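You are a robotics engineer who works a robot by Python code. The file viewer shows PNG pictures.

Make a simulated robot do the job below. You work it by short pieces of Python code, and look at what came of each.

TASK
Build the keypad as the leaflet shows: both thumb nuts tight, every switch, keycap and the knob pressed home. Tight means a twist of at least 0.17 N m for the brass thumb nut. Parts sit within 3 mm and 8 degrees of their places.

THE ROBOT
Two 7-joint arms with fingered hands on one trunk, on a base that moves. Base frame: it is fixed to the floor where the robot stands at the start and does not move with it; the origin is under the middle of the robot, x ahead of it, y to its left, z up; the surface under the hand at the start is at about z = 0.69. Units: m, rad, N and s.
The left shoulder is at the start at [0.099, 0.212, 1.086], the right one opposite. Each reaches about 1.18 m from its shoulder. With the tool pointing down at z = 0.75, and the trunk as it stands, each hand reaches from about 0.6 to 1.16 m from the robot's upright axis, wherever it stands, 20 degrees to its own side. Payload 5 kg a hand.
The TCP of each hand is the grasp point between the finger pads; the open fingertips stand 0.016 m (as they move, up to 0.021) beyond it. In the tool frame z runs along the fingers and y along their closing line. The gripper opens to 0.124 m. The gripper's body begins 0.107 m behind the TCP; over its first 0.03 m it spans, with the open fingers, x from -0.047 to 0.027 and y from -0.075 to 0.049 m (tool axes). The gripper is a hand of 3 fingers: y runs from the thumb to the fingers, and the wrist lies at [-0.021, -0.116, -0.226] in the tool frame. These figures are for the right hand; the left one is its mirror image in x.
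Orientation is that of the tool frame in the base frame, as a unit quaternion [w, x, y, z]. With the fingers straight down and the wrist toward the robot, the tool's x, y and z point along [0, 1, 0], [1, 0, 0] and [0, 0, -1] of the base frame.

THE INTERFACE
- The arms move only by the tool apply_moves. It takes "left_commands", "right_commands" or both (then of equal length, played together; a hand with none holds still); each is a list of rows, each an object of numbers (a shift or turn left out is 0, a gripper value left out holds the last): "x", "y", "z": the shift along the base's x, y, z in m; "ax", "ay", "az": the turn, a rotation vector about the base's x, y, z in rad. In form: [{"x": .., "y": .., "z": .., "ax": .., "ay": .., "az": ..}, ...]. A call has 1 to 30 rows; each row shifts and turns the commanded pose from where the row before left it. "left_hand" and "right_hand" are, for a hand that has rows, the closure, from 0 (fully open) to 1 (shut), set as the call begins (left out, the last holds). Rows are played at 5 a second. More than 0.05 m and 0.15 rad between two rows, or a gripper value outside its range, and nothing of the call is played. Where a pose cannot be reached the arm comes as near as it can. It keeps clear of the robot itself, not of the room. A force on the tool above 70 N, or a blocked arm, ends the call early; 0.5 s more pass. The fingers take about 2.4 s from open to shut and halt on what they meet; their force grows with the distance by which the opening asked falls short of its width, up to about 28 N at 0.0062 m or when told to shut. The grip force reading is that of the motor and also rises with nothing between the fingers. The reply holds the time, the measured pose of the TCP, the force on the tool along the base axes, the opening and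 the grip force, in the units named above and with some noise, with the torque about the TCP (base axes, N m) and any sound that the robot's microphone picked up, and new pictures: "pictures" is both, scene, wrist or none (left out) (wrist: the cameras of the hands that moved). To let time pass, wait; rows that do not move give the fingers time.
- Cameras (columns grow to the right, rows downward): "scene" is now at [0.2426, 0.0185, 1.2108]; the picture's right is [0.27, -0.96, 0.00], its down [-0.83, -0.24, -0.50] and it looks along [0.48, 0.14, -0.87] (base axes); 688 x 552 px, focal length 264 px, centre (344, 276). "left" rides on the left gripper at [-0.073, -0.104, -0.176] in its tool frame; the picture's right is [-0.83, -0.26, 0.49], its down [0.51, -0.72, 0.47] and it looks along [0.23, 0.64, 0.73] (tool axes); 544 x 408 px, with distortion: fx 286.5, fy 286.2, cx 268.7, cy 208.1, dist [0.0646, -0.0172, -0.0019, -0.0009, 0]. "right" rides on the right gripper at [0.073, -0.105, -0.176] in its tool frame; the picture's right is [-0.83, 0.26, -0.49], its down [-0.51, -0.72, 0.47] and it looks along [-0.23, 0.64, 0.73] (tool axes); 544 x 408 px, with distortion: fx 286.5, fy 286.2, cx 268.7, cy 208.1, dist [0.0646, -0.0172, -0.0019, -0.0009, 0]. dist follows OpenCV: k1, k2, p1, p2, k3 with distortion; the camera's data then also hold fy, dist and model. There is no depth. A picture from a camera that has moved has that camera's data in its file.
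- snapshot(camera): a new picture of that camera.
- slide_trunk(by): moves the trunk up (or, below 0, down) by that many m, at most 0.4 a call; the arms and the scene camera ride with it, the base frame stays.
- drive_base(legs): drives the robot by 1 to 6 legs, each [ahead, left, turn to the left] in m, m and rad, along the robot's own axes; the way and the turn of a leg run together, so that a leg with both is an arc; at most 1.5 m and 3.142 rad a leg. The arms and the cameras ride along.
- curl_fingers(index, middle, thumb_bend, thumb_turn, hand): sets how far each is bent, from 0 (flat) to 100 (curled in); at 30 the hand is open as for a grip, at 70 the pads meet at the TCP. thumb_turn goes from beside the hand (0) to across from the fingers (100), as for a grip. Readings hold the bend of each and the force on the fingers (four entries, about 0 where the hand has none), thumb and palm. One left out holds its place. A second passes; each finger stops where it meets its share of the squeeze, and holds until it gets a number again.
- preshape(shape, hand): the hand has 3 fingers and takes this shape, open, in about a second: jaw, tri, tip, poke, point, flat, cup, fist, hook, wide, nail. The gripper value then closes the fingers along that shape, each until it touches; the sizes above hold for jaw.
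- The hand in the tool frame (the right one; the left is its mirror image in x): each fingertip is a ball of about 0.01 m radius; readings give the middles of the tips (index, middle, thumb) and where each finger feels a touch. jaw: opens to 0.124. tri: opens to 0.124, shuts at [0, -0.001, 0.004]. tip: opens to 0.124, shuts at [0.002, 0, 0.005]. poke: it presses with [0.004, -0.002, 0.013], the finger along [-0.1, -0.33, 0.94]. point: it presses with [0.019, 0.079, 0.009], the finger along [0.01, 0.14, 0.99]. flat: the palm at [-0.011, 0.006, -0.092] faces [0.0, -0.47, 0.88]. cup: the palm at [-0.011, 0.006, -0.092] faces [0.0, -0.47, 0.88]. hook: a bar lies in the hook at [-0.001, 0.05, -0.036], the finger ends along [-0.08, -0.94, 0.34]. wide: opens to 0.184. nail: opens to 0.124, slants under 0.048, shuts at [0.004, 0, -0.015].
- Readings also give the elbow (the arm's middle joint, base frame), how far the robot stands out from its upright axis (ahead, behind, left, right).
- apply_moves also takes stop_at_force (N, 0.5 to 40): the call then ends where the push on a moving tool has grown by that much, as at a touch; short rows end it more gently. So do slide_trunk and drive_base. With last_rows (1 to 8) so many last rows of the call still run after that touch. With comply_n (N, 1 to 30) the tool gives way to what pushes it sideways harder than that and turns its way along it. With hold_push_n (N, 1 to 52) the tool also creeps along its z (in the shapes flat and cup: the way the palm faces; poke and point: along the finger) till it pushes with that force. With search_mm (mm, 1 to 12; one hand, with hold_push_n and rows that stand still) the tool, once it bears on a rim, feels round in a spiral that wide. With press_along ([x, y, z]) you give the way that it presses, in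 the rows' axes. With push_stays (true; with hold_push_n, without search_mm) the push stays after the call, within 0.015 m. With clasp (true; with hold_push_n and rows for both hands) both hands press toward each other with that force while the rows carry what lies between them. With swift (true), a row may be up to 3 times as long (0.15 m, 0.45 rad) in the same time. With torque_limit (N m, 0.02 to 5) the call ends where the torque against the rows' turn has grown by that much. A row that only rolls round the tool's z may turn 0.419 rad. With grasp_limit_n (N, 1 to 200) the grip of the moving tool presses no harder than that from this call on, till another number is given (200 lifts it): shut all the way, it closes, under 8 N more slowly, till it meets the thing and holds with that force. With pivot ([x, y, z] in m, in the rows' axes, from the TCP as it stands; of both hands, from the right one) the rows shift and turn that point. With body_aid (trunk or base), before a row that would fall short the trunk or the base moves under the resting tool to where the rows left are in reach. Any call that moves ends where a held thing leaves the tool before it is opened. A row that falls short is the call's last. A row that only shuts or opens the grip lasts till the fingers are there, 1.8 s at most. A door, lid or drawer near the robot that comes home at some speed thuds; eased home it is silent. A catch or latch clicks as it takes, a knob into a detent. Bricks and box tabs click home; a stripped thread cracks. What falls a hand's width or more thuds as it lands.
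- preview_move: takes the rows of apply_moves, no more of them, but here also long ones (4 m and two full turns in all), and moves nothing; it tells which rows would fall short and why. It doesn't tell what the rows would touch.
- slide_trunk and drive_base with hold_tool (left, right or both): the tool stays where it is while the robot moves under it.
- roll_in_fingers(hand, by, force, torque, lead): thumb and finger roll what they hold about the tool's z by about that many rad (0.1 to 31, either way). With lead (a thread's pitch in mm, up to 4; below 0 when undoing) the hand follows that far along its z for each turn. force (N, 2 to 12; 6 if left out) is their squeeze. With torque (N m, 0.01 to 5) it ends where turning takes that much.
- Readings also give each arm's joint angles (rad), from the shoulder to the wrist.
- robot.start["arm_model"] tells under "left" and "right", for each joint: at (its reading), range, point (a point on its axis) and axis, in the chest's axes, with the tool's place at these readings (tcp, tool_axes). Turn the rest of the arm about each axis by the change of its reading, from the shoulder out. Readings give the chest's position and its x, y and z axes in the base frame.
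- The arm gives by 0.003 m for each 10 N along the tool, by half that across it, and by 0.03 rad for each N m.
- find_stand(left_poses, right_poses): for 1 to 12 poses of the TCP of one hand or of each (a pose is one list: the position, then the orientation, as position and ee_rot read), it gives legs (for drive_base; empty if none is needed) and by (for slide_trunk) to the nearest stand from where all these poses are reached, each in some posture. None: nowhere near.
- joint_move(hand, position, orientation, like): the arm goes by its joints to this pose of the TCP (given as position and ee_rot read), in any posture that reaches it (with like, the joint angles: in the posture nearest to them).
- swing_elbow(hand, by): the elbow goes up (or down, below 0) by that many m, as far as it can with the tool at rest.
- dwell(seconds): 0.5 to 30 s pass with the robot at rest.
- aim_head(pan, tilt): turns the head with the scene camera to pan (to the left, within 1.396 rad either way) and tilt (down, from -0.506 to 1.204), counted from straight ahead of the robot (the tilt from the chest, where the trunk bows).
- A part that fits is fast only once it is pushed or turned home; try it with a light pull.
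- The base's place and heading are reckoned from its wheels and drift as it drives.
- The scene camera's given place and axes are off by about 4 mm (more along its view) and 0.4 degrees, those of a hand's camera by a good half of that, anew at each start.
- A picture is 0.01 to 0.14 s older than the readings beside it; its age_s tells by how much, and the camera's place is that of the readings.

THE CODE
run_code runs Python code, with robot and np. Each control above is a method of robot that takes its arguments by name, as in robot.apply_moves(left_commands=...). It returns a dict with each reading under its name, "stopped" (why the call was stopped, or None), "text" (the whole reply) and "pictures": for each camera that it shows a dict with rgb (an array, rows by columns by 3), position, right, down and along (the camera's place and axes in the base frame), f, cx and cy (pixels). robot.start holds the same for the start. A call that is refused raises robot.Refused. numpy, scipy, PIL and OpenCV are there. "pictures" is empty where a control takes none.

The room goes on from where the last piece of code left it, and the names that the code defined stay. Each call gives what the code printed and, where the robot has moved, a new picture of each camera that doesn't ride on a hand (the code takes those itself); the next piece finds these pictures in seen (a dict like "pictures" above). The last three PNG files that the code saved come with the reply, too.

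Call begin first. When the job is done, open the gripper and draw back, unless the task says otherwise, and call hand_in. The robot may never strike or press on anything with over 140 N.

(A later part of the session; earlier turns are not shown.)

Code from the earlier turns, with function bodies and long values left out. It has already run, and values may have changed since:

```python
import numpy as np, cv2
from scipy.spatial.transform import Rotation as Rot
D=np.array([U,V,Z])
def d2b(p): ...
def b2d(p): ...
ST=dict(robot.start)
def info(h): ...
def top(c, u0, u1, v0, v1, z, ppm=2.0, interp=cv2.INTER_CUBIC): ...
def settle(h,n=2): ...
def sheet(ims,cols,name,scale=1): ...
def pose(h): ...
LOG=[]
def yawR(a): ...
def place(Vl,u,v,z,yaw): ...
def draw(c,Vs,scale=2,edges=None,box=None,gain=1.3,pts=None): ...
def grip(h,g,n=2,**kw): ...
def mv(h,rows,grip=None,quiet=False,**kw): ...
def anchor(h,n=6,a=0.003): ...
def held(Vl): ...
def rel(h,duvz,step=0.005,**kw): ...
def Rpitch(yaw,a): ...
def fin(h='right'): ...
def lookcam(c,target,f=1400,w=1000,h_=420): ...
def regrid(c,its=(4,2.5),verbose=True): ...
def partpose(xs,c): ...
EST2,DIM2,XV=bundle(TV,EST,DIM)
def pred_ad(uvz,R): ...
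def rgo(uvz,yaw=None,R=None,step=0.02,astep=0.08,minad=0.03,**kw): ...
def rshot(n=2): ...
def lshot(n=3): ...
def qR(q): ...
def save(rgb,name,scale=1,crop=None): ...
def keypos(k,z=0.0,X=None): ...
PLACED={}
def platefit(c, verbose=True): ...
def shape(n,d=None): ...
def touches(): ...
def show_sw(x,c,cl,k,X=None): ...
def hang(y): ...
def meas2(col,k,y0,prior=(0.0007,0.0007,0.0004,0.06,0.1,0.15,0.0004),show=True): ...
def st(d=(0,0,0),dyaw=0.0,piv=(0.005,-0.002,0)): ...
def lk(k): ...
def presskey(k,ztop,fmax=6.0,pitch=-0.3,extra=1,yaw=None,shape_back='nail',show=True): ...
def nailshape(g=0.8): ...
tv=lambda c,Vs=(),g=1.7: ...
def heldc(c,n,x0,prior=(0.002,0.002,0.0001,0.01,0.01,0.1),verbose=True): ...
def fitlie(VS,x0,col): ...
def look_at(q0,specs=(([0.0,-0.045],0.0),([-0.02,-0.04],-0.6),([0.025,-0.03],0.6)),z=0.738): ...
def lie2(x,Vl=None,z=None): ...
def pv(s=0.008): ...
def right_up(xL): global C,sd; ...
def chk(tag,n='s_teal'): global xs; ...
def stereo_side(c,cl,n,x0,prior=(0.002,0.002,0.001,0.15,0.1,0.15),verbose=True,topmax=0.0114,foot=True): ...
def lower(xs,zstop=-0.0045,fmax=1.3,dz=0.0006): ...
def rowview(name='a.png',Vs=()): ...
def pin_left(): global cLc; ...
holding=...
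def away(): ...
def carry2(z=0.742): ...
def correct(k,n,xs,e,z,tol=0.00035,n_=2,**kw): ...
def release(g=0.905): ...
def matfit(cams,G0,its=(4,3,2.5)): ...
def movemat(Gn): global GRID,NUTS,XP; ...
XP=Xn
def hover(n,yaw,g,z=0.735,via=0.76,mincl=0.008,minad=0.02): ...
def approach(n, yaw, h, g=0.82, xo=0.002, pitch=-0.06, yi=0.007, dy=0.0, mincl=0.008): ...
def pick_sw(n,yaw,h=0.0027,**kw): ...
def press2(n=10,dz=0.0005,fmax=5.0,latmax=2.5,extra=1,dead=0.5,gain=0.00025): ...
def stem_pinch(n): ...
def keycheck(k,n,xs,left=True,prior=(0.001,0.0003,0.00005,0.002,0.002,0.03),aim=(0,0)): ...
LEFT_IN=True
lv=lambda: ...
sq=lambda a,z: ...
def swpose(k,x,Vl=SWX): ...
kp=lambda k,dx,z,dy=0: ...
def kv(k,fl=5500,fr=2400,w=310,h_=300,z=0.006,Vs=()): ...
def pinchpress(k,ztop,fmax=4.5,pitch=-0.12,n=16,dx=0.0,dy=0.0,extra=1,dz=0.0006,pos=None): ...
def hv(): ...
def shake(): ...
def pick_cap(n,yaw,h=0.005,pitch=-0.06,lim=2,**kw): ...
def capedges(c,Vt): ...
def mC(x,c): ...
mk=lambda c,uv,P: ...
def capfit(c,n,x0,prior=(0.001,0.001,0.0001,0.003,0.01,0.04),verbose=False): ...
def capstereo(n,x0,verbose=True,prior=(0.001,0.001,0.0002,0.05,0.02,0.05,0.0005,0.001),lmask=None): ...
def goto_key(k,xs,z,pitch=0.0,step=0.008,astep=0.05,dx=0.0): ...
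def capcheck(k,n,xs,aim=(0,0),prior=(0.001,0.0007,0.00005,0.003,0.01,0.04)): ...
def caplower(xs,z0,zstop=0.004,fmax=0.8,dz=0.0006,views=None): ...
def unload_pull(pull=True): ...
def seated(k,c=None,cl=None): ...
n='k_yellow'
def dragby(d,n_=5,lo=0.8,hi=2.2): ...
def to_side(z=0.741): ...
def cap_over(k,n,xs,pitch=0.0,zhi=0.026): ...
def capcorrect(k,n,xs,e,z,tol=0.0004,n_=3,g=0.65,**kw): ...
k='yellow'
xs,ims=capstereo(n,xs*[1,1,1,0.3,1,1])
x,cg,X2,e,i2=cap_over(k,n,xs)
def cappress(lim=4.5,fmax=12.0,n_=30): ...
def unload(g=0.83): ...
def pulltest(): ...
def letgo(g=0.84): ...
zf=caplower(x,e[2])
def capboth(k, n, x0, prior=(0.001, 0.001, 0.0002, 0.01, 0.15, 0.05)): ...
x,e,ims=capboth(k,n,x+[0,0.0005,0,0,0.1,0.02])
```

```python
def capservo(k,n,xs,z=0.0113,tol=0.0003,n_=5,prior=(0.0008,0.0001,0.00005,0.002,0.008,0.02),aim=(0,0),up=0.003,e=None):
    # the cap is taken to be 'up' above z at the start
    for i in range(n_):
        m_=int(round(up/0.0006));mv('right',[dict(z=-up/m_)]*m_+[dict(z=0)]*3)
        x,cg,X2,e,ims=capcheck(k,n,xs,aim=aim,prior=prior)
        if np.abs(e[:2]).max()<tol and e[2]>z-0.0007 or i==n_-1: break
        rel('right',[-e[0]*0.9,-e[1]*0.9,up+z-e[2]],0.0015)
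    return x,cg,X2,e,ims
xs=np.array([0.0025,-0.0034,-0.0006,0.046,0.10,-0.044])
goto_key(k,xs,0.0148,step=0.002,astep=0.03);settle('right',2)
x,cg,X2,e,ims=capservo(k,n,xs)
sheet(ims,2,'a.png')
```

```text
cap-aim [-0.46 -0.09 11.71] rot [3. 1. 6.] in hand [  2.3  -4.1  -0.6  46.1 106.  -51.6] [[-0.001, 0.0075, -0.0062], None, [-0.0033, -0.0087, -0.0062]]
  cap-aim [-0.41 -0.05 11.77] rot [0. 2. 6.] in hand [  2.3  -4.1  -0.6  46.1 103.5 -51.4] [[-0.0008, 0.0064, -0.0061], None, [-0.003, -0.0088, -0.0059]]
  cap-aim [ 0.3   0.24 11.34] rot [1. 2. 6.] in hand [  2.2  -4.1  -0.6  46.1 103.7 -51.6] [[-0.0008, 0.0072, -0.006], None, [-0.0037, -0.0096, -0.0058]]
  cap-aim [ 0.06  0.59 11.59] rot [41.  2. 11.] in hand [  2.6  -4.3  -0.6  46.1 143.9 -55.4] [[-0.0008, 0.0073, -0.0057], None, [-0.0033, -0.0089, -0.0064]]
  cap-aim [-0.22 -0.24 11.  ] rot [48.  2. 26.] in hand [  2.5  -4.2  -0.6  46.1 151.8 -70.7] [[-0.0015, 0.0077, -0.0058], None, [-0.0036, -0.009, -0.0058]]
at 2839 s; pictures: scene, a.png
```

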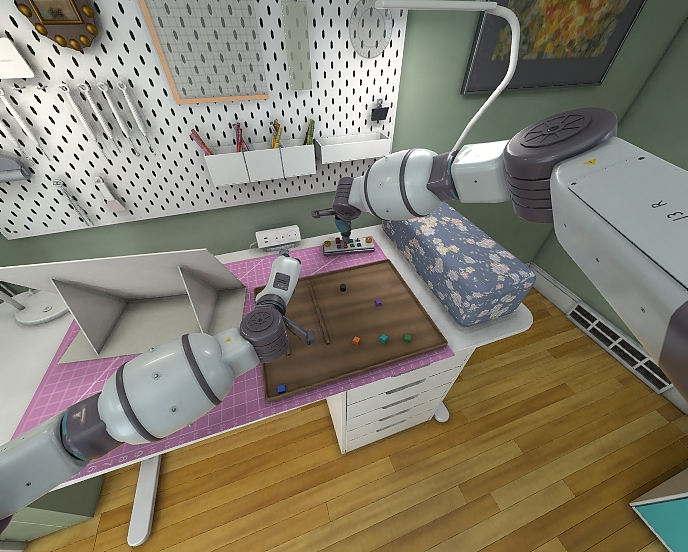

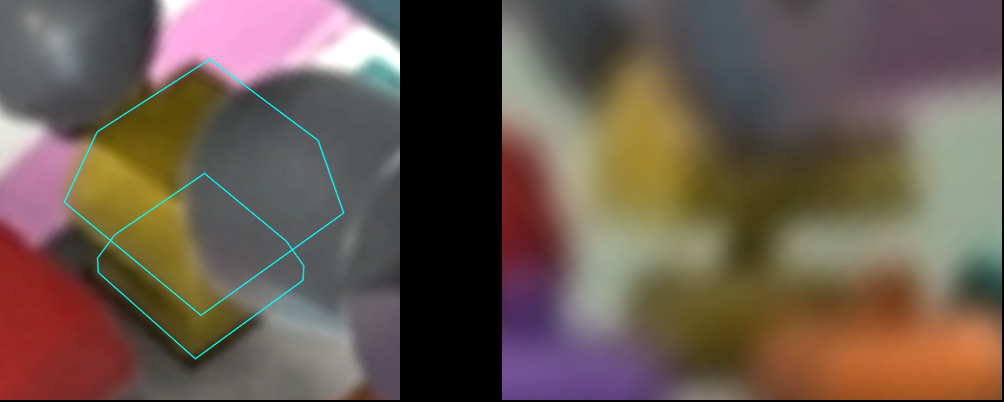

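```python
def fine(z0,zstop=0.0078,dz=0.0005,thr=0.55,nrows=6):
    zf=z0;hit=False
    while zf>zstop:
        r=mv('right',[dict(z=-dz)]+[dict(z=0)]*nrows);F=b2d(np.array(ST['right_mean force']));ff=np.array(ST['right_finger forces']);zf-=dz
        print('  cap z %.1f'%(zf*1000),F.round(2),ff[[0,4]])
        if r['stopped'] or F[2]>thr: hit=True;break
    return zf,hit,F
zf,hit,F=fine(e[2])
x,cg,X2,e,ims=capcheck(k,n,x);sheet(ims,2,'a.png')
```

```text
cap z 10.5 [0.04 0.16 0.12] [1.9 1.7]
  cap z 10.0 [ 0.11  0.24 -0.26] [1.9 1.8]
  cap z 9.5 [0.25 0.19 0.14] [1.9 1.8]
  cap z 9.0 [ 0.04 -0.09  0.09] [1.8 2. ]
  cap z 8.5 [-0.03 -0.05 -0.1 ] [1.8 2. ]
  cap z 8.0 [-0.28 -0.11  0.07] [1.9 1.9]
  cap z 7.5 [ 0.08 -0.12  1.05] [2.6 2.2]
  cap-aim [-0.03  0.8   7.44] rot [  50.   -4. -108.] in hand [  3.6  -4.   -0.6  46.1 150.7  63.6] [[-0.0012, 0.0068, -0.006], None, [-0.0022, -0.0094, -0.0064]]
at 2849 s; pictures: scene, a.png
```

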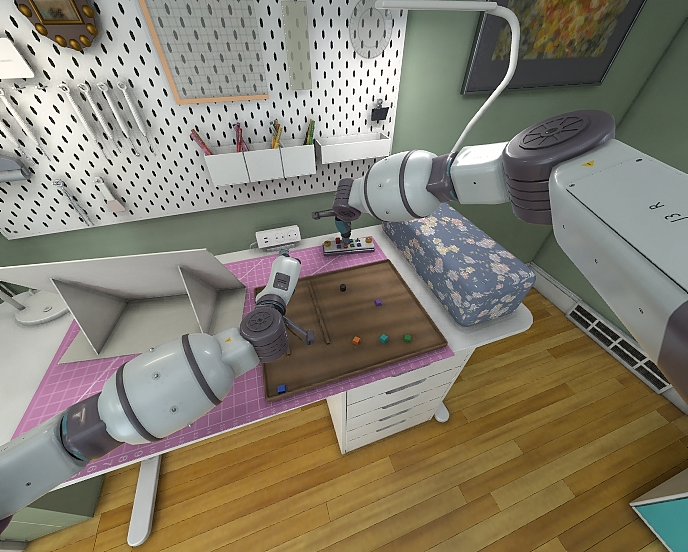

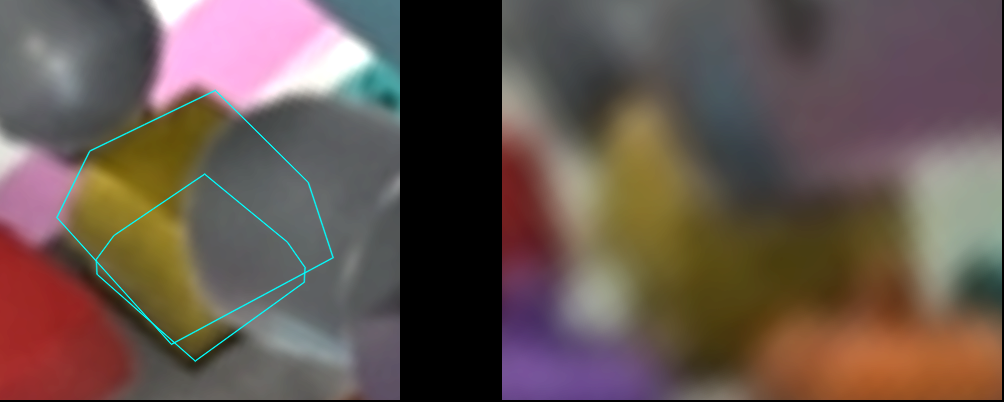

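```python
sn=cappress();print('snap',sn);unload()
if sn: pulltest()
ims=kv(k,6500,2300,450,400,z=0.011)
if sn:
    letgo();PLACED[k]=0.016;away();nailshape(0.82);rowview('b.png');c=rshot(3);cg=regrid(c);print(platefit(cg),XP);seated('yellow',cg);seated('red',cg)
    ims+=[draw(lookcam(cg,d2b(keypos('yellow',0.008)),1700,800,400),[],1,gain=1.3)]
sheet(ims,3,'a.png')
```

```text
dz -0.8 z 0.7273 [ 0.2 -0.4  2. ] [4.9 0.  4.3] [[0.0, 6.0, -7.0], [-2.0, -9.0, -6.0]]
  dz -1.6 z 0.7264 [ 0.2 -0.6  3.9] [5.5 0.  5.1] [[0.0, 6.0, -6.0], [-2.0, -8.0, -6.0]]
  dz -2.4 z 0.7263 [-0.  -0.7  4.9] [6.  0.  5.7] [[-0.0, 6.0, -6.0], [-2.0, -10.0, -6.0]]
  dz -3.2 z 0.7263 [ 0.4 -1.   4.7] [6.  0.  5.7] [[-0.0, 6.0, -6.0], [-2.0, -9.0, -7.0]]
  dz -4.0 z 0.7261 [0.5 0.8 6.6] [6.7 0.  6.3] [[0.0, 6.0, -6.0], [-2.0, -9.0, -6.0]]
  dz -4.8 z 0.7260 [-1.8  0.1  6.7] [5.1 0.1 7.3] [[1.0, 7.0, -6.0], [-2.0, -10.0, -6.0]]
  dz -5.6 z 0.7259 [-0.4  0.4  8.2] [6.7 0.  7.3] [[-0.0, 7.0, -6.0], [-2.0, -10.0, -6.0]]
  SOUND ['heard: snap']
  dz -6.4 z 0.7260 [0.1 0.5 9.2] [7.3 0.  7.1] [[-0.0, 6.0, -6.0], [-1.0, -10.0, -6.0]]
  dz -7.2 z 0.7259 [-0.1  0.9  9.8] [7.  0.1 7.2] [[0.0, 8.0, -6.0], [-2.0, -8.0, -6.0]]
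snap True
unloaded [0.5 0.6 0.8]
pull [0.6, -0.6, 0.1]
  gap 0.0205 ff [0.0, 0.0, 0.0, 0.1, 0.0, 0.0] tips [[4.7, 20.4, -13.6], [2.5, -21.5, -16.4]] z 0.7278 F [0.0, 0.3, 0.4] grip 0.1 t 2866.7
  regrid n 189 tool shift [ 1.39  0.34 -0.61] rot [ 0.1 -2.  -2.3]
fit n 16 med|e| 0.04 inl 1.00 [ 0.8202 -0.1839  0.719  -0.1825]
[ 0.8202 -0.1839  0.719  -0.1825] [ 0.8203 -0.1839  0.719  -0.1825]
yellow seated [ -0.6   0.5   8.  -14.7 -73.5 -22.7]
red seated [ -0.    0.5   7.6 -19.7 -76.4 -37. ]
at 2874 s; pictures: scene, b.png, a.png
```

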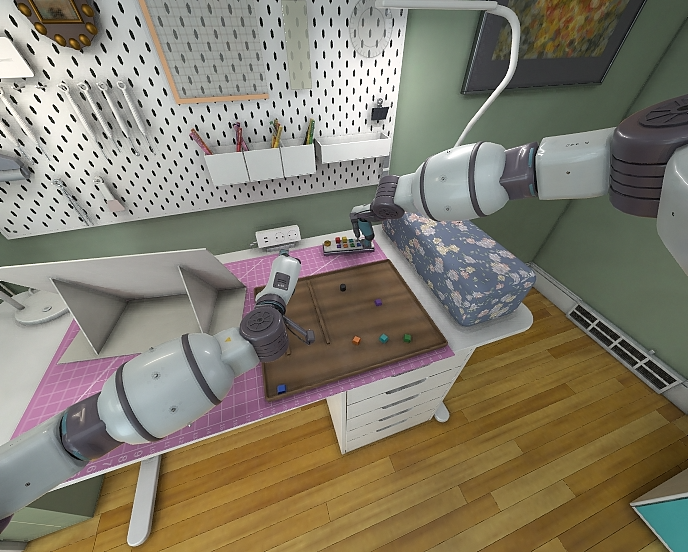

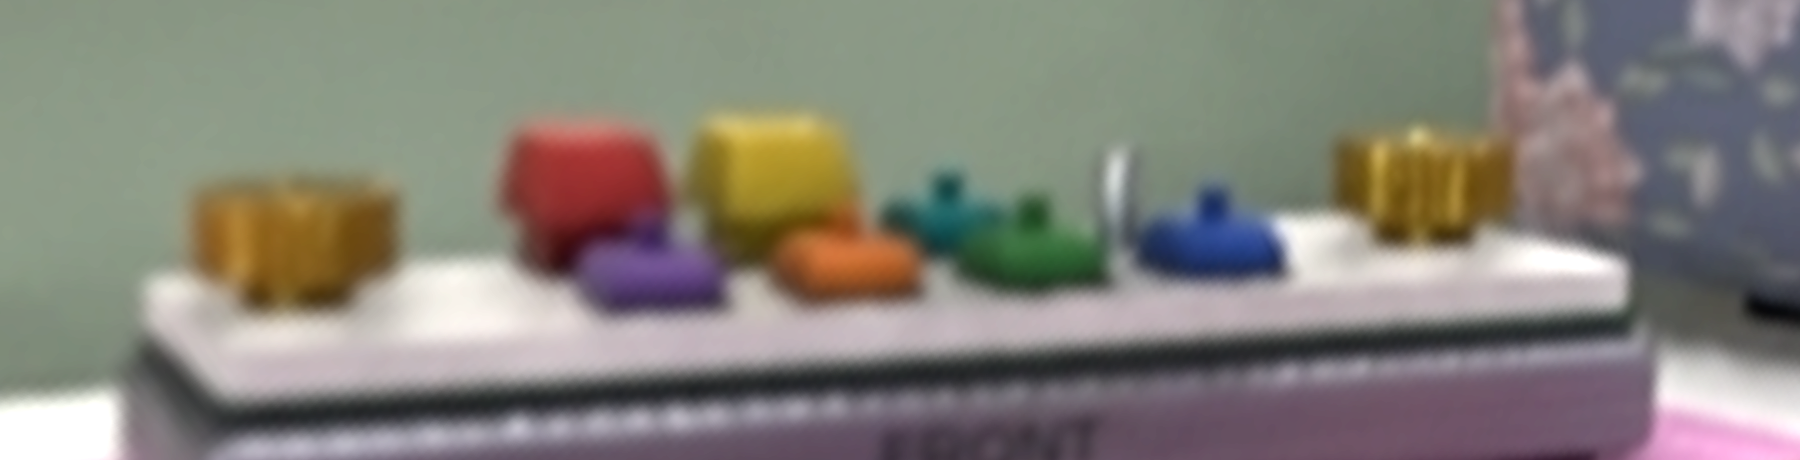

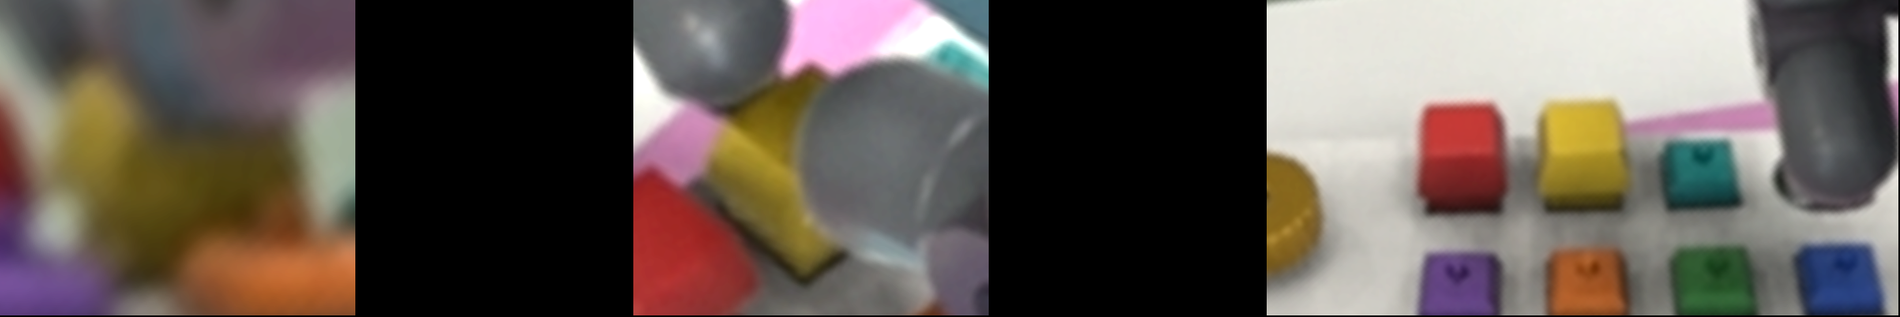

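```python
def pick_cap(n,yaw,h=0.005,pitch=-0.06,lim=2,xo=0.0005,**kw):
    c0,x,xt,ims=approach(n,yaw,h,xo=xo,yi=0.008,pitch=pitch,**kw)
    grip('right',1.0,10,grasp_limit_n=lim);grip('right',1.0,3);fin();holding(0.7);print(touches())
    c1=rshot(3);x0=xt.copy();x0[1]=-0.0038;x1=capfit(c1,n,x0,prior=(0.001,0.001,0.0001,0.003,0.003,0.05))
    rel('right',[0,0,0.0035],0.0015);settle('right',3);holding(0.7);print(touches());fin()
    c2=rshot(3);x2=capfit(c2,n,x1,prior=(0.001,0.001,0.0001,0.003,0.003,0.05));print('in hand',(x1*1000).round(1),(x2*1000).round(1))
    return x2,ims+[tv(c2,[held(shape(n))(x2,c2)],1.9)]
anchor('right',6);settle('right',3);cg=regrid(rshot(3))
n='k_teal';print(EST2[n],[pred_ad([*EST2[n][:2],z],Rpitch(0.47,-0.06)) for z in (0.697,0.745)])
rgo([0.64,-0.18,0.748],R=Rpitch(0.3,-0.03),mincl=0.008,minad=0.02)
xs,ims=pick_cap(n,0.47);sheet(ims,4,'a.png')
```

```text
regrid n 191 tool shift [-0.09  0.77  0.21] rot [ 0.7 -1.  -2.1]
[ 0.4303 -0.1436  0.4665] [(0.107, (np.float64(0.082), 'bolster', 'fore'), np.float64(0.0)), (0.11, (np.float64(0.103), 'bolster', 'fore'), np.float64(0.0))]
[([0.0, 0.1, 0.1], 0.2), ([0.1, 0.0, 0.1], 0.3), ([0.0, 0.0, 0.1], 0.3), ([0.1, 0.1, 0.1], -0.4), ([0.0, 0.1, 0.0], -0.3), ([0.1, 0.0, 0.0], 0.5), ([0.0, 0.1, 0.0], -0.1)]
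fit n 26 med|e| 0.06 inl 1.00 [ 0.4307 -0.1469  0.4393]
foot in tool [ 0.6  -0.7  -0.89 59.02  0.5   5.76] ff [0.0, 0.0, 0.0, 0.0, 0.0, 0.1] F [0.19, -0.14, -0.23]
  gap 0.009 ff [2.3, 0.0, 0.0, 0.0, 2.2, 0.1] tips [[6.1, 12.9, -13.5], [3.6, -17.7, -16.8]] z 0.6971 F [0.3, -0.1, 1.1] grip 2.4 t 2897.3
[[0.0007, 0.0058, -0.0062], None, [-0.0025, -0.0114, -0.0061]]
[[0.0002, 0.0065, -0.0065], None, [-0.0025, -0.0106, -0.0064]]
  gap 0.009 ff [2.3, 0.0, 0.1, 0.1, 2.1, 0.1] tips [[6.1, 12.9, -13.5], [1.8, -18.5, -16.4]] z 0.7024 F [0.0, -0.4, 0.4] grip 2.4 t 2898.9
in hand [ 0.5 -4.5 -0.9 59.   1.  -7.5] [  0.5  -4.6  -0.9  59.1   1.7 -19.7]
at 2899 s; pictures: scene, a.png
```

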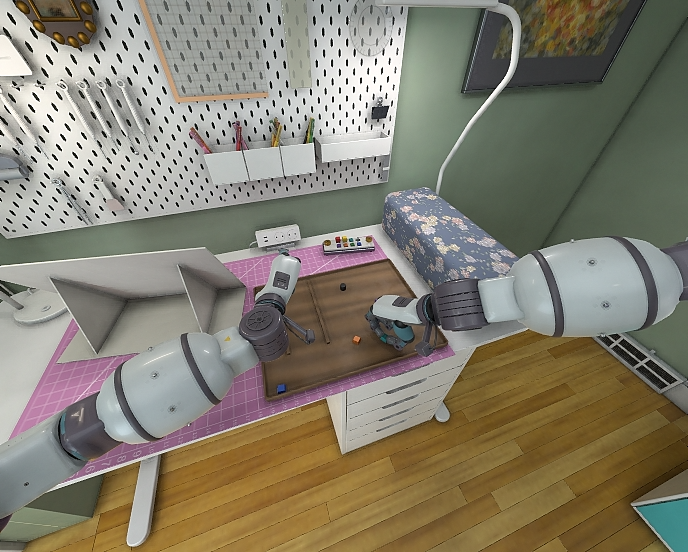

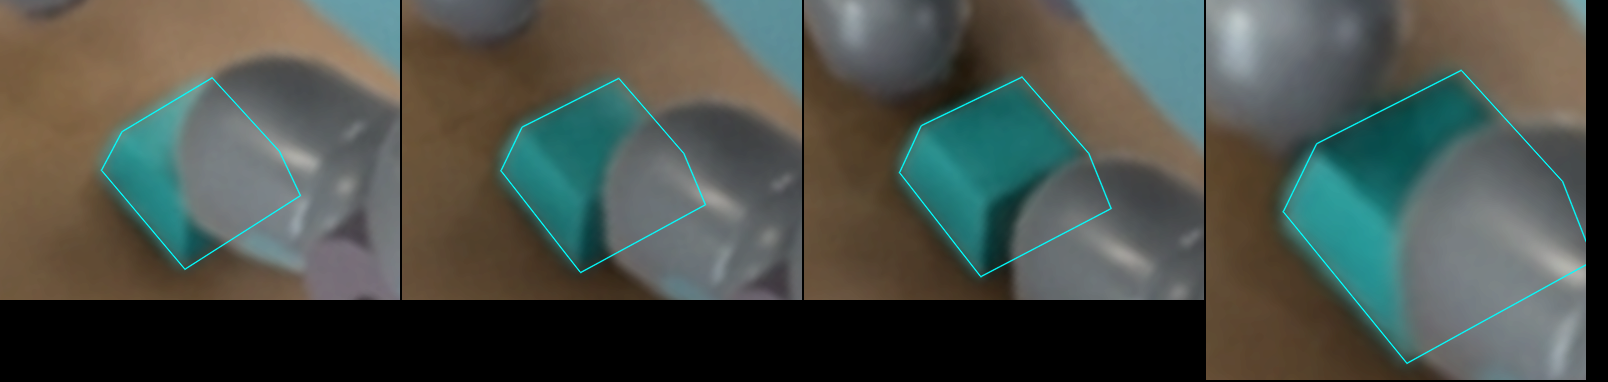

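```python
k='teal'
to_side();xs,ims=capstereo(n,xs*[1,1,1,0.5,1,1])
def cap_over(k,n,xs,pitch=0.0,zhi=0.027,**kw):
    rgo([0.765,-0.17,0.750],R=Rpitch(0.4,-0.03),step=0.008,astep=0.07,mincl=0.008,minad=0.02);holding(0.7)
    goto_key(k,xs,zhi,pitch=pitch,astep=0.06);goto_key(k,xs,0.0150,pitch=pitch,step=0.003);settle('right',2)
    return capservo(k,n,xs,z=0.0115,tol=0.00035,**kw)
x,cg,X2,e,i2=cap_over(k,n,xs);sheet(ims+i2,4,'a.png')
```

```text
stereo [  0.14  -4.9   -0.87  33.42  23.68 -35.23  -0.43  -0.24]
  cap-aim [-0.43  0.94 12.03] rot [-2. -1. -7.] in hand [  0.7  -5.6  -0.9  33.4  23.7 -27.7] [[0.0002, 0.0046, -0.0059], None, [-0.0032, -0.0113, -0.0059]]
  cap-aim [ 0.09 -1.   11.56] rot [-4.  1. 81.] in hand [   0.2   -4.9   -0.9   33.4   23.3 -115.5] [[0.0006, 0.0052, -0.0063], None, [-0.0035, -0.0112, -0.0064]]
  cap-aim [-0.36 -0.08 12.29] rot [-2. -1.  5.] in hand [  0.5  -5.5  -0.9  33.5  24.  -39.9] [[0.0001, 0.0049, -0.0061], None, [-0.0029, -0.0112, -0.0053]]
  cap-aim [-0.4   1.62 11.2 ] rot [   0.   -2. -123.] in hand [ 1.2 -5.7 -0.9 33.5 23.4 88.8] [[0.0, 0.0049, -0.006], None, [-0.0031, -0.0109, -0.0053]]
  cap-aim [ 0.81 -0.83 11.58] rot [-4.  0. 83.] in hand [   0.2   -5.    -0.9   33.4   23.2 -118. ] [[0.0004, 0.005, -0.0067], None, [-0.003, -0.0095, -0.0064]]
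at 2926 s; pictures: scene, a.png
```

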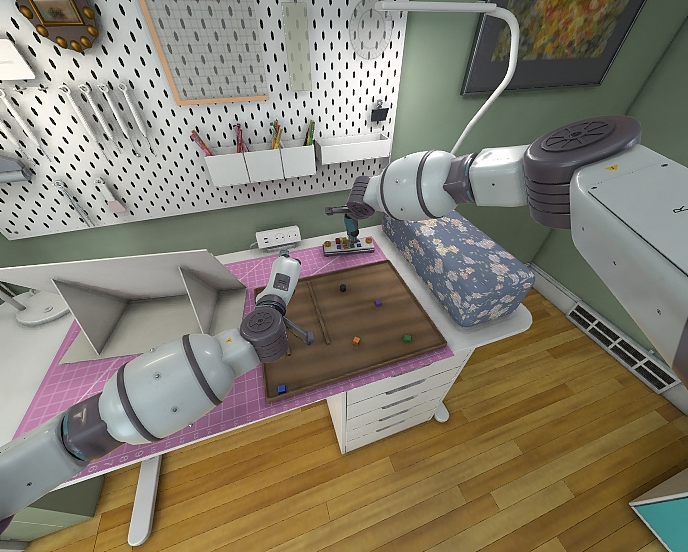

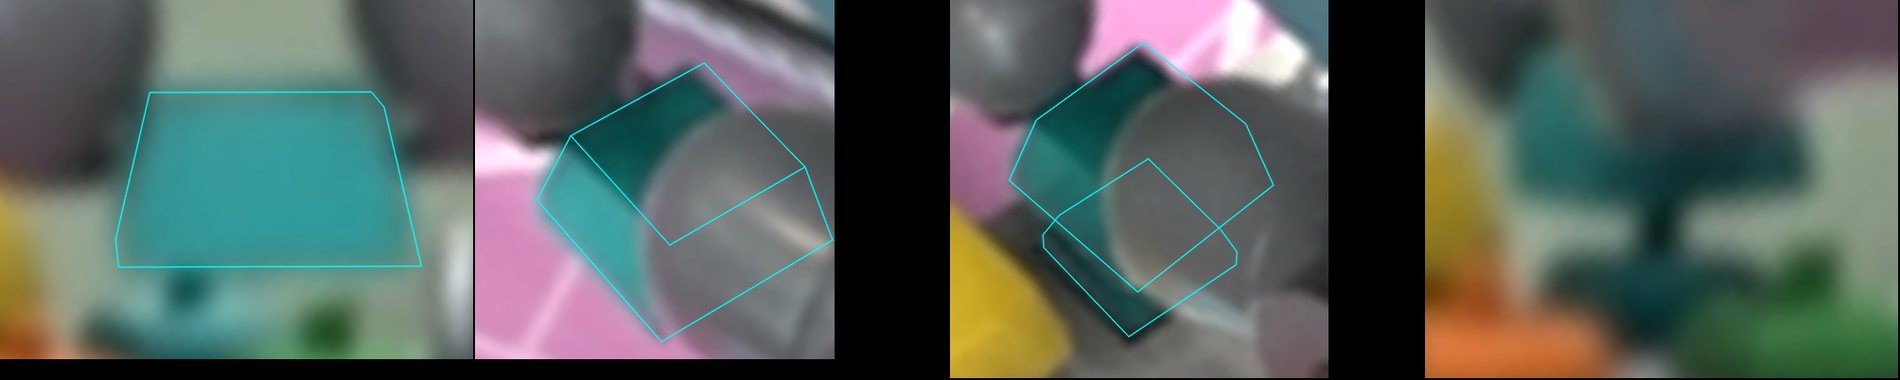

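```python
def capcheck(k,n,xs,aim=(0,0),prior=None):
    c=rshot(4);cg=regrid(c,verbose=False);X2=platefit(cg,False);x=np.array(xs)
    pp,Rp=partpose(x,cg);e=b2d(pp)-keypos(k,0,X2)-yawR(X2[3])@np.array([*aim,0]);rr=Rot.from_matrix((D.T@yawR(X2[3])).T@Rp).as_rotvec()
    print('  cap-aim',((e@yawR(X2[3]))*1000).round(2),'rot',(rr*1000).round(0),'plate',((X2-XP)*1000).round(1),touches())
    Vc=held(shape(n))(x,cg);P=d2b(keypos(k,0.012,X2));ims=[draw(lookcam(cg,P,2600,400,400),[Vc],1,gain=1.7,edges=lambda c,V_:capedges(cg,V_))]
    if LEFT_IN: ims.append(draw(lookcam(lshot(4),P,6500,500,400),[],1,gain=1.8))
    return x,cg,X2,e,ims
xs2=xs.copy();xs2[0]=0.0003
rel('right',[-e[0]*0.9,-e[1]*0.7,0.003],0.0015)
x,cg,X2,e,ims=capservo(k,n,xs2,z=0.0115,tol=0.00035)
zf,hit,F=fine(e[2],zstop=0.0068)
ims+=capcheck(k,n,x)[4];sheet(ims,4,'a.png')
```

```text
cap-aim [ 0.24 -0.57 11.41] rot [-2. -1.  1.] plate [ 0.1  0.   0.  -0.2] [[-0.0002, 0.0054, -0.0063], None, [-0.0029, -0.0097, -0.0068]]
  cap-aim [ 0.25  0.51 10.9 ] rot [-2. -1.  1.] plate [ 0.1  0.   0.  -0.2] [[-0.0001, 0.0055, -0.0057], None, [-0.0026, -0.0096, -0.0058]]
  cap-aim [-0.08 -0.15 12.7 ] rot [-2. -1.  1.] plate [ 0.1  0.   0.  -0.2] [[0.0003, 0.0043, -0.0061], None, [-0.0035, -0.0102, -0.0054]]
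  cap z 12.2 [ 0.   -0.24  0.35] [2.  1.9]
  cap z 11.7 [-0.03 -0.01 -0.18] [1.9 1.8]
  cap z 11.2 [0.02 0.03 0.09] [1.8 1.8]
  cap z 10.7 [-0.04  0.17 -0.14] [1.9 1.7]
  cap z 10.2 [-0.08 -0.01  0.17] [1.9 1.8]
  cap z 9.7 [-0.05 -0.18 -0.17] [1.8 1.8]
  cap z 9.2 [0.18 0.19 0.2 ] [2.  1.9]
  cap z 8.7 [ 0.11 -0.13  0.09] [2.  1.9]
  cap z 8.2 [ 0.11 -0.29  0.03] [2.  1.9]
  cap z 7.7 [-0.18 -0.28  0.23] [2.  1.9]
  cap z 7.2 [ 0.19 -0.32  1.46] [3.1 2.4]
  cap-aim [-0.17 -0.22  7.34] rot [-2. -1.  0.] plate [ 0.1  0.   0.  -0.2] [[0.0006, 0.0046, -0.0052], None, [-0.0032, -0.0114, -0.0064]]
at 2951 s; pictures: scene, a.png
```

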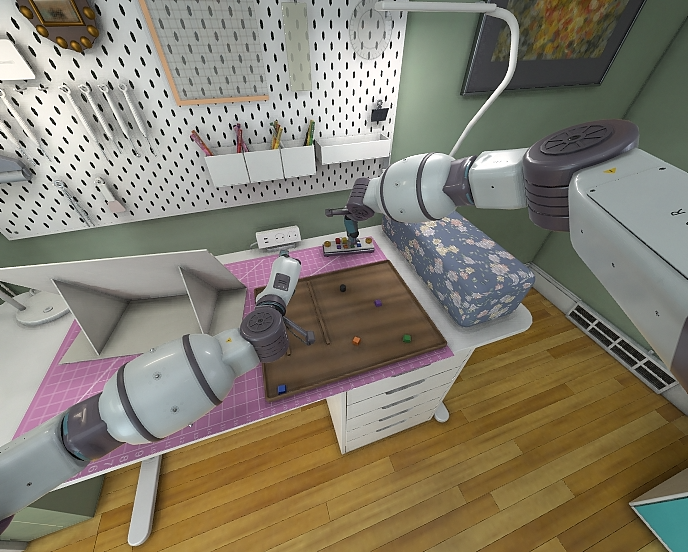

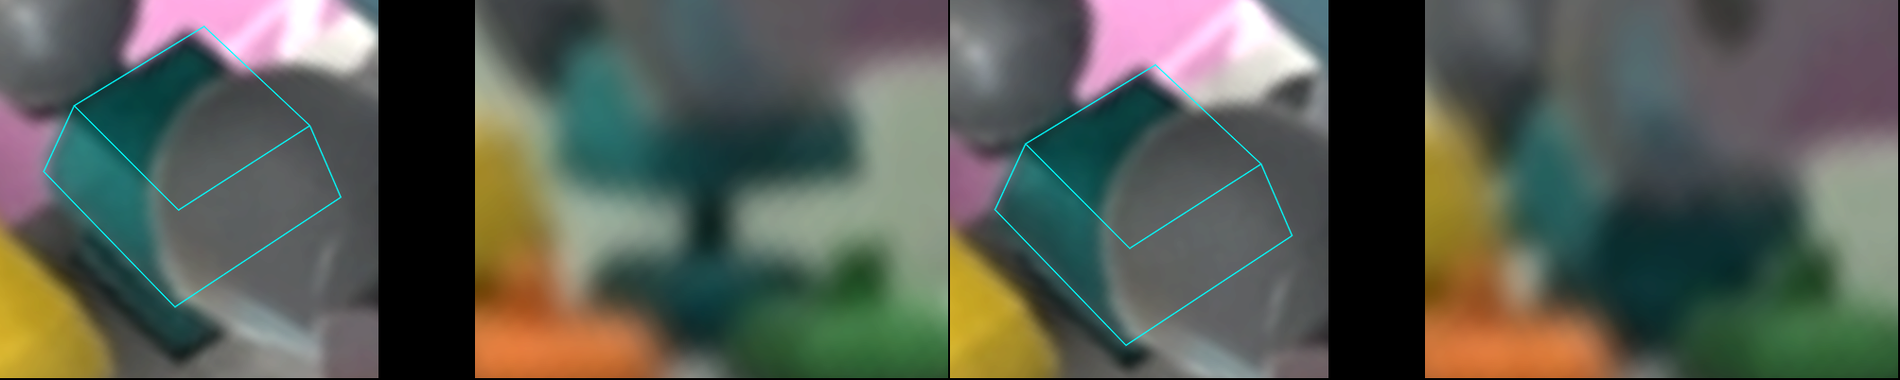

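```python
def pulltest():
    Fs=[]
    for i in range(4):
        mv('right',[dict(z=0.0007)]+[dict(z=0)]*5);Fs.append(round(ST['right_mean force'][2],1))
        if Fs[-1]<-1.0: break
    print('pull',Fs);return min(Fs)
def finish_cap(k):
    sn=cappress();print('snap',sn);unload()
    if sn: pulltest()
    ims=kv(k,6500,2300,450,400,z=0.011)
    if sn:
        letgo();PLACED[k]=0.016;away();nailshape(0.82);anchor('right',4);settle('right',2);rowview('b.png');c=rshot(3);cg=regrid(c);print(platefit(cg),XP)
        ims+=[draw(lookcam(cg,d2b(keypos('orange',0.008)+[0.008,-0.01,0]),1500,800,400),[],1,gain=1.3)]
    sheet(ims,3,'a.png');return sn
sn=finish_cap(k);seated('teal')
```

```text
dz -0.8 z 0.7256 [-0.1 -0.2  2.5] [4.6 0.1 4.8] [[0.0, 6.0, -6.0], [-3.0, -10.0, -6.0]]
  dz -1.6 z 0.7254 [ 0.2 -0.8  3.4] [5.1 0.  5.4] [[-0.0, 7.0, -7.0], [-3.0, -10.0, -7.0]]
  dz -2.4 z 0.7254 [-0.6 -0.6  4.8] [5.3 0.  5.6] [[0.0, 6.0, -6.0], [-4.0, -9.0, -6.0]]
  dz -3.2 z 0.7253 [0.2 0.6 5.6] [6.1 0.  6.3] [[1.0, 6.0, -6.0], [-3.0, -10.0, -6.0]]
  dz -4.0 z 0.7253 [-0.1 -0.6  6. ] [5.9 0.  6.6] [[0.0, 6.0, -5.0], [-2.0, -10.0, -6.0]]
  dz -4.8 z 0.7252 [-0.7 -0.9  7.6] [6.2 0.1 7.5] [[-1.0, 6.0, -7.0], [-3.0, -10.0, -6.0]]
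  SOUND ['heard: snap']
  dz -5.6 z 0.7250 [-0.3  0.4  8.8] [7.1 0.1 7.9] [[-0.0, 5.0, -6.0], [-3.0, -10.0, -5.0]]
  dz -6.4 z 0.7250 [-0.4  0.4  9. ] [7.  0.  7.8] [[-0.0, 6.0, -7.0], [-3.0, -10.0, -6.0]]
snap True
unloaded [0.4 0.1 0.7]
pull [0.5, -0.2, -0.1, 0.2]
  gap 0.0193 ff [0.0, 0.0, 0.0, 0.0, 0.0, 0.1] tips [[5.2, 20.4, -13.7], [2.8, -21.0, -15.7]] z 0.7292 F [-0.4, 0.6, 1.2] grip 0.0 t 2969.0
  regrid n 192 tool shift [0.17 0.33 0.21] rot [-0.7  0.8 -5.5]
fit n 17 med|e| 0.04 inl 1.00 [ 0.8202 -0.1839  0.719  -0.1825]
[ 0.8202 -0.1839  0.719  -0.1825] [ 0.8203 -0.1839  0.719  -0.1825]
teal seated [ -0.1   0.6   7.3 -45.3 -91.5 -34. ]
at 2978 s; pictures: scene, b.png, a.png
```

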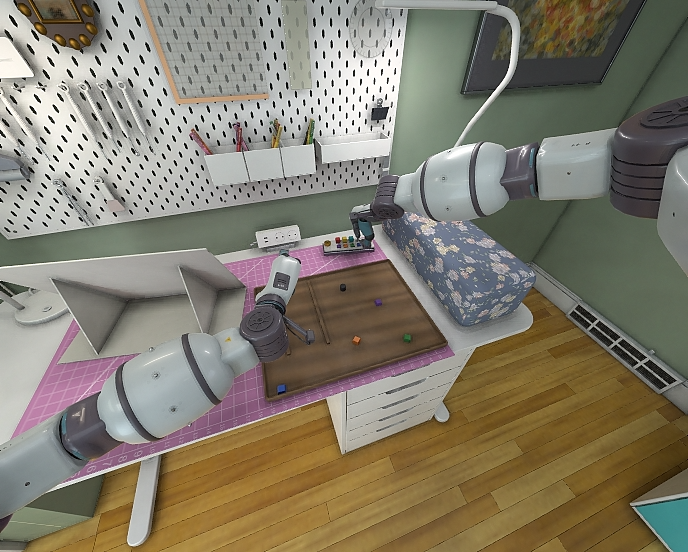

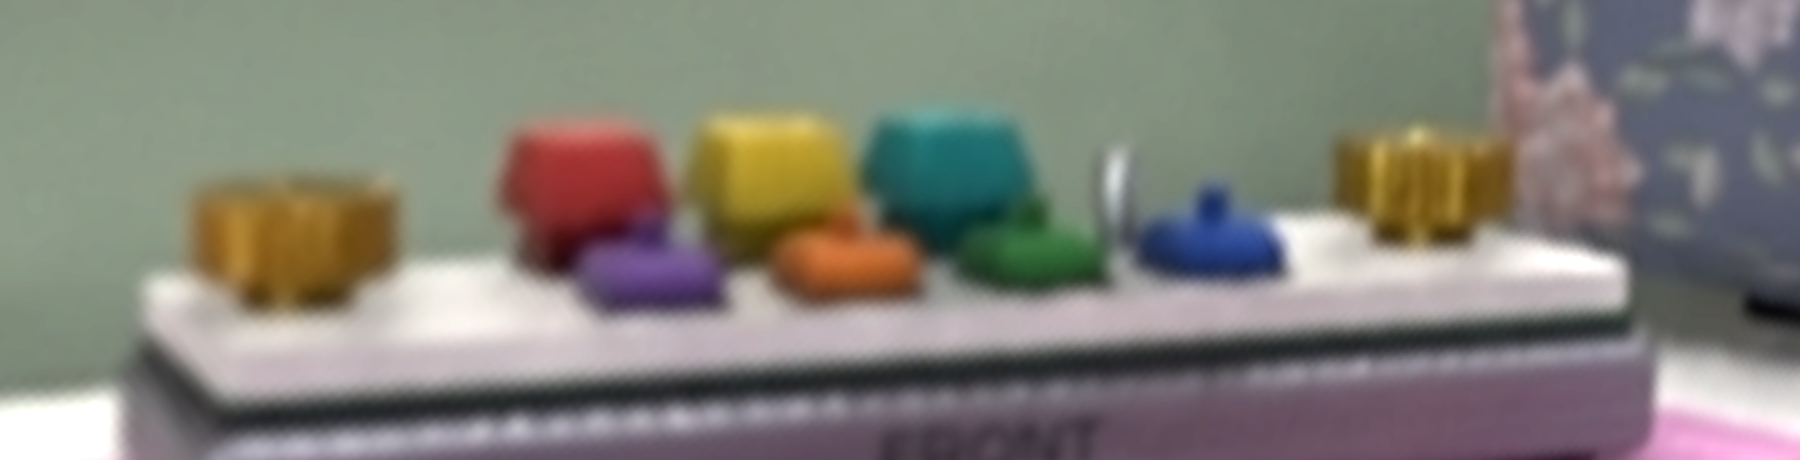

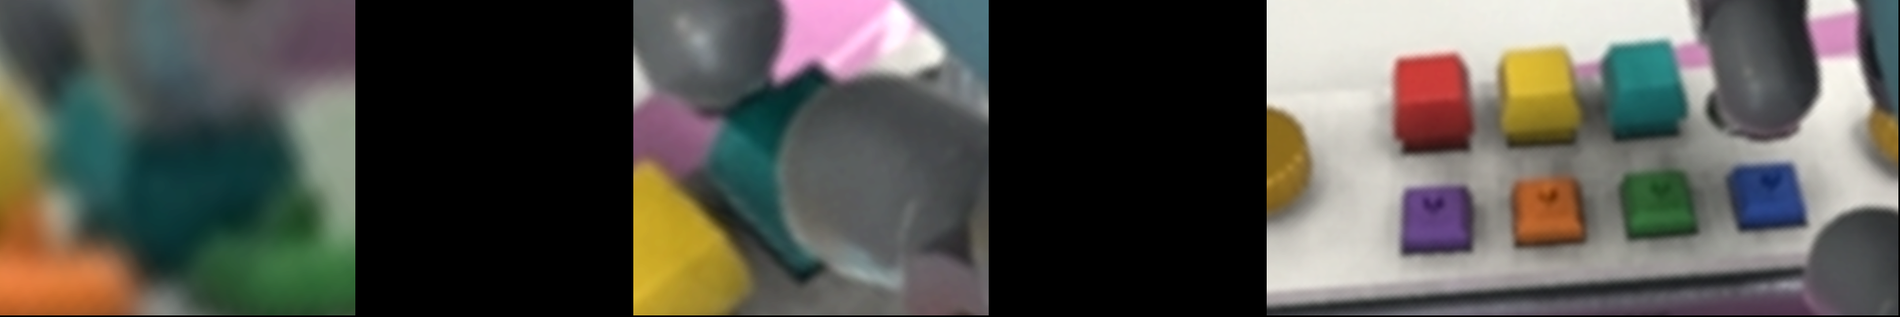

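```python
n='k_purple';k='purple'
rgo([0.66,-0.19,0.748],R=Rpitch(0.0,-0.03),mincl=0.008,minad=0.02)
xs,ims=pick_cap(n,-0.08,h=0.007,pitch=-0.15,xo=0.001)
settle('right',25);c=rshot(3);x2=capfit(c,n,xs,prior=(0.001,0.001,0.0001,0.003,0.003,0.05));print((x2*1000).round(1),touches());fin()
sheet(ims+[tv(c,[held(shape(n))(x2,c)],1.9)],5,'a.png')
```

```text
[([0.0, 0.0, 0.0], 1.0), ([0.0, 0.0, 0.1], 0.8), ([0.0, 0.1, 0.0], 0.5), ([0.0, 0.0, 0.1], -0.2), ([0.1, 0.0, 0.0], -0.2), ([0.1, 0.0, 0.0], -0.2)]
fit n 25 med|e| 0.09 inl 1.00 [ 0.5461 -0.1833 -0.0765]
foot in tool [  0.27  -1.61   0.45 149.5   -2.09   9.16] ff [0.1, 0.1, 0.0, 0.0, 0.0, 0.0] F [0.07, -0.16, 0.11]
  gap 0.0094 ff [2.1, 0.0, 0.1, 0.0, 1.9, 0.0] tips [[4.1, 14.3, -13.5], [3.3, -17.4, -15.7]] z 0.6988 F [0.7, -0.2, 0.9] grip 2.0 t 2995.5
[[-0.0003, 0.0063, -0.0058], None, [-0.0033, -0.0106, -0.0058]]
[[-0.001, 0.0057, -0.0057], None, [-0.0026, -0.0083, -0.0058]]
  gap 0.0092 ff [1.6, 0.0, 0.0, 0.0, 1.6, 0.1] tips [[5.7, 13.7, -14.1], [2.8, -17.3, -16.5]] z 0.7017 F [0.1, -1.2, 0.0] grip 1.9 t 2997.1
in hand [  0.2  -3.3   0.5 149.5  -2.1   8.7] [  0.4  -4.    0.5 149.5  -2.    5.1]
[  0.4  -4.    0.5 149.4  -1.9   1.8] [[-0.0007, 0.0057, -0.0059], None, [-0.0033, -0.0088, -0.0056]]
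  gap 0.0092 ff [1.6, 0.0, 0.0, 0.0, 1.5, 0.0] tips [[5.7, 13.7, -14.1], [2.8, -17.3, -16.5]] z 0.7016 F [0.3, -0.6, 1.0] grip 2.2 t 3002.2
at 3002 s; pictures: scene, a.png
```

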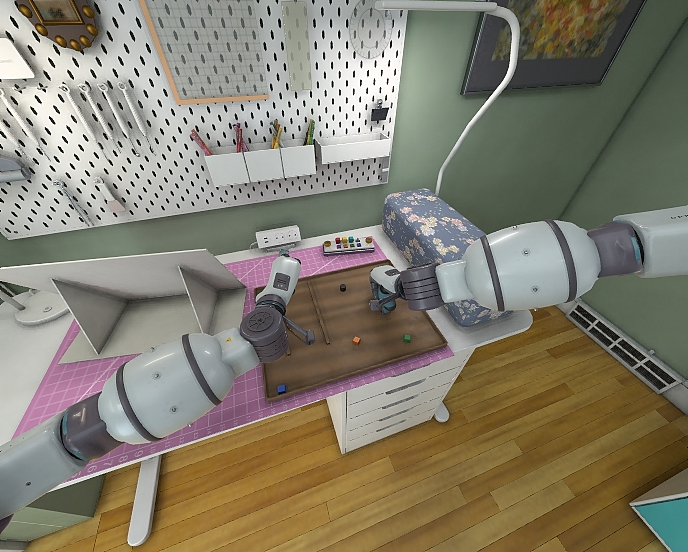

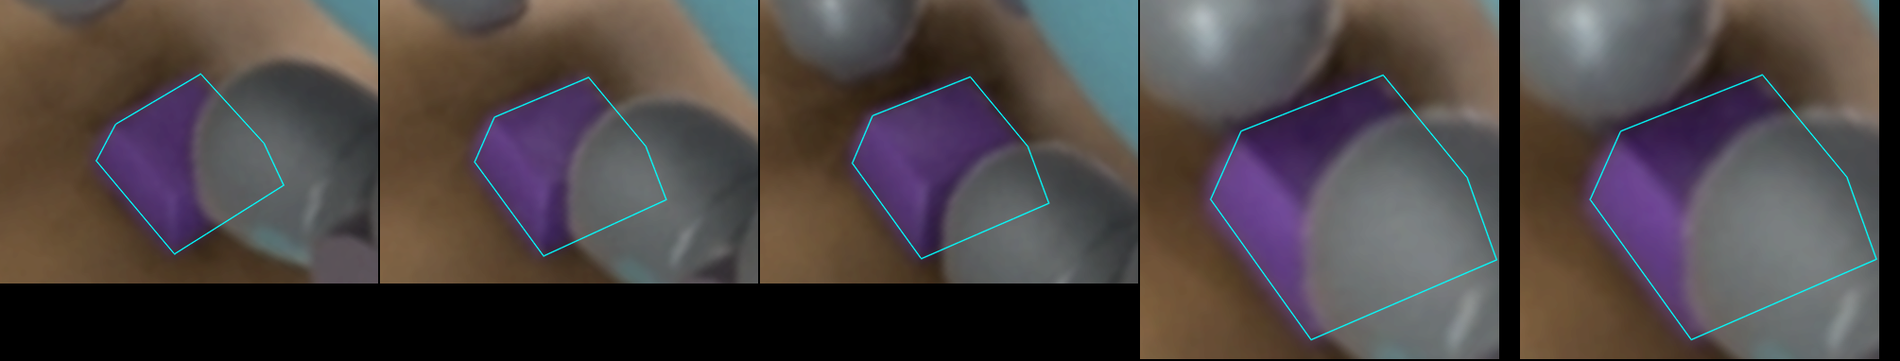

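```python
to_side(0.746);xs,ims=capstereo(n,x2*[1,1,1,0.8,1,1]);xs,i2=capstereo(n,xs);sheet(ims+i2,4,'a.png')
```

```text
STOPPED: stopped in row 6 (right hand): the held thing left the tool; the commanded pose is now the measured one
Traceback (most recent call last):
  File "code286", line 2, in <module>
    to_side(0.746);xs,ims=capstereo(n,x2*[1,1,1,0.8,1,1]);xs,i2=capstereo(n,xs);sheet(ims+i2,4,'a.png')
    ~~~~~~~^^^^^^^
  File "code275", line 8, in to_side
    rgo(q,R=Rot.from_rotvec(dr*(i/k_)**1.6).as_matrix()@R0_,step=0.012,astep=0.07,mincl=0.008,minad=0.015);holding(0.7)
    ~~~^^^^^^^^^^^^^^^^^^^^^^^^^^^^^^^^^^^^^^^^^^^^^^^^^^^^^^^^^^^^^^^^^^^^^^^^^^^^^^^^^^^^^^^^^^^^^^^^^^^
  File "code120", line 8, in rgo
    return safe_go('right',uvz,R=R,step=step,astep=astep,**kw)
  File "code38", line 12, in safe_go
    if r['stopped']: raise RuntimeError('stopped '+r['stopped'])
                     ^^^^^^^^^^^^^^^^^^^^^^^^^^^^^^^^^^^^^^^^^^^
RuntimeError: stopped stopped in row 6 (right hand): the held thing left the tool; the commanded pose is now the measured one
at 3007 s; pictures: scene
```

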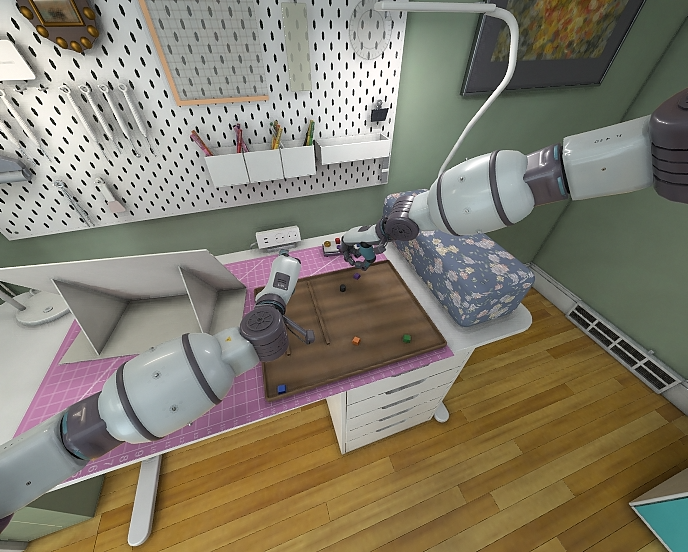

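```python
print(LOG[-1][3][:300]);info('right');print([l for l in LOG[-1][3].split('\n') if 'heard' in l])
grip('right',0.82,3)
rgo([0.66,-0.215,0.742],R=Rpitch(0.2,-0.03),mincl=0.008,minad=0.02);anchor('right',4);settle('right',3)
c=rshot(3);save(c['rgb'],'a.png',2);save(top(c,0.62,0.72,-0.22,-0.08,0.703,ppm=7),'b.png')
```

```text
time_s: 3007.1
left_position: [0.6184, 0.2716, 0.7836]
left_ee_rot: [0.151, 0.671, 0.587, 0.427]
left_wrist_force: [0.0, 0.1, -0.2]
left_ft_torque: [0.03, -0.02, 0.03]
left_finger_gap: 0.0137
left_grasp_force: 0.0
left_shape: jaw
left_bend: [66.0, 66.0, 65.0, 100.0]
left_finger forces: [0.0, 0.0, 0.
right t 3007.1 desk [ 0.6879 -0.1602  0.7345] base [0.7031 0.0669 0.7345] F [-0.1, -0.2, 0.4] gap 0.0002 ff [0.1, 0.0, 0.0, 0.0, 0.0, 0.0] elbow [ 0.2706 -0.4386  1.1948] q [2.381, 0.744, -2.337, 1.588, 1.41, -0.251, 0.407] (np.float64(0.068), 'bolster', 'fore')
[]
at 3013 s; pictures: scene, a.png, b.png
```

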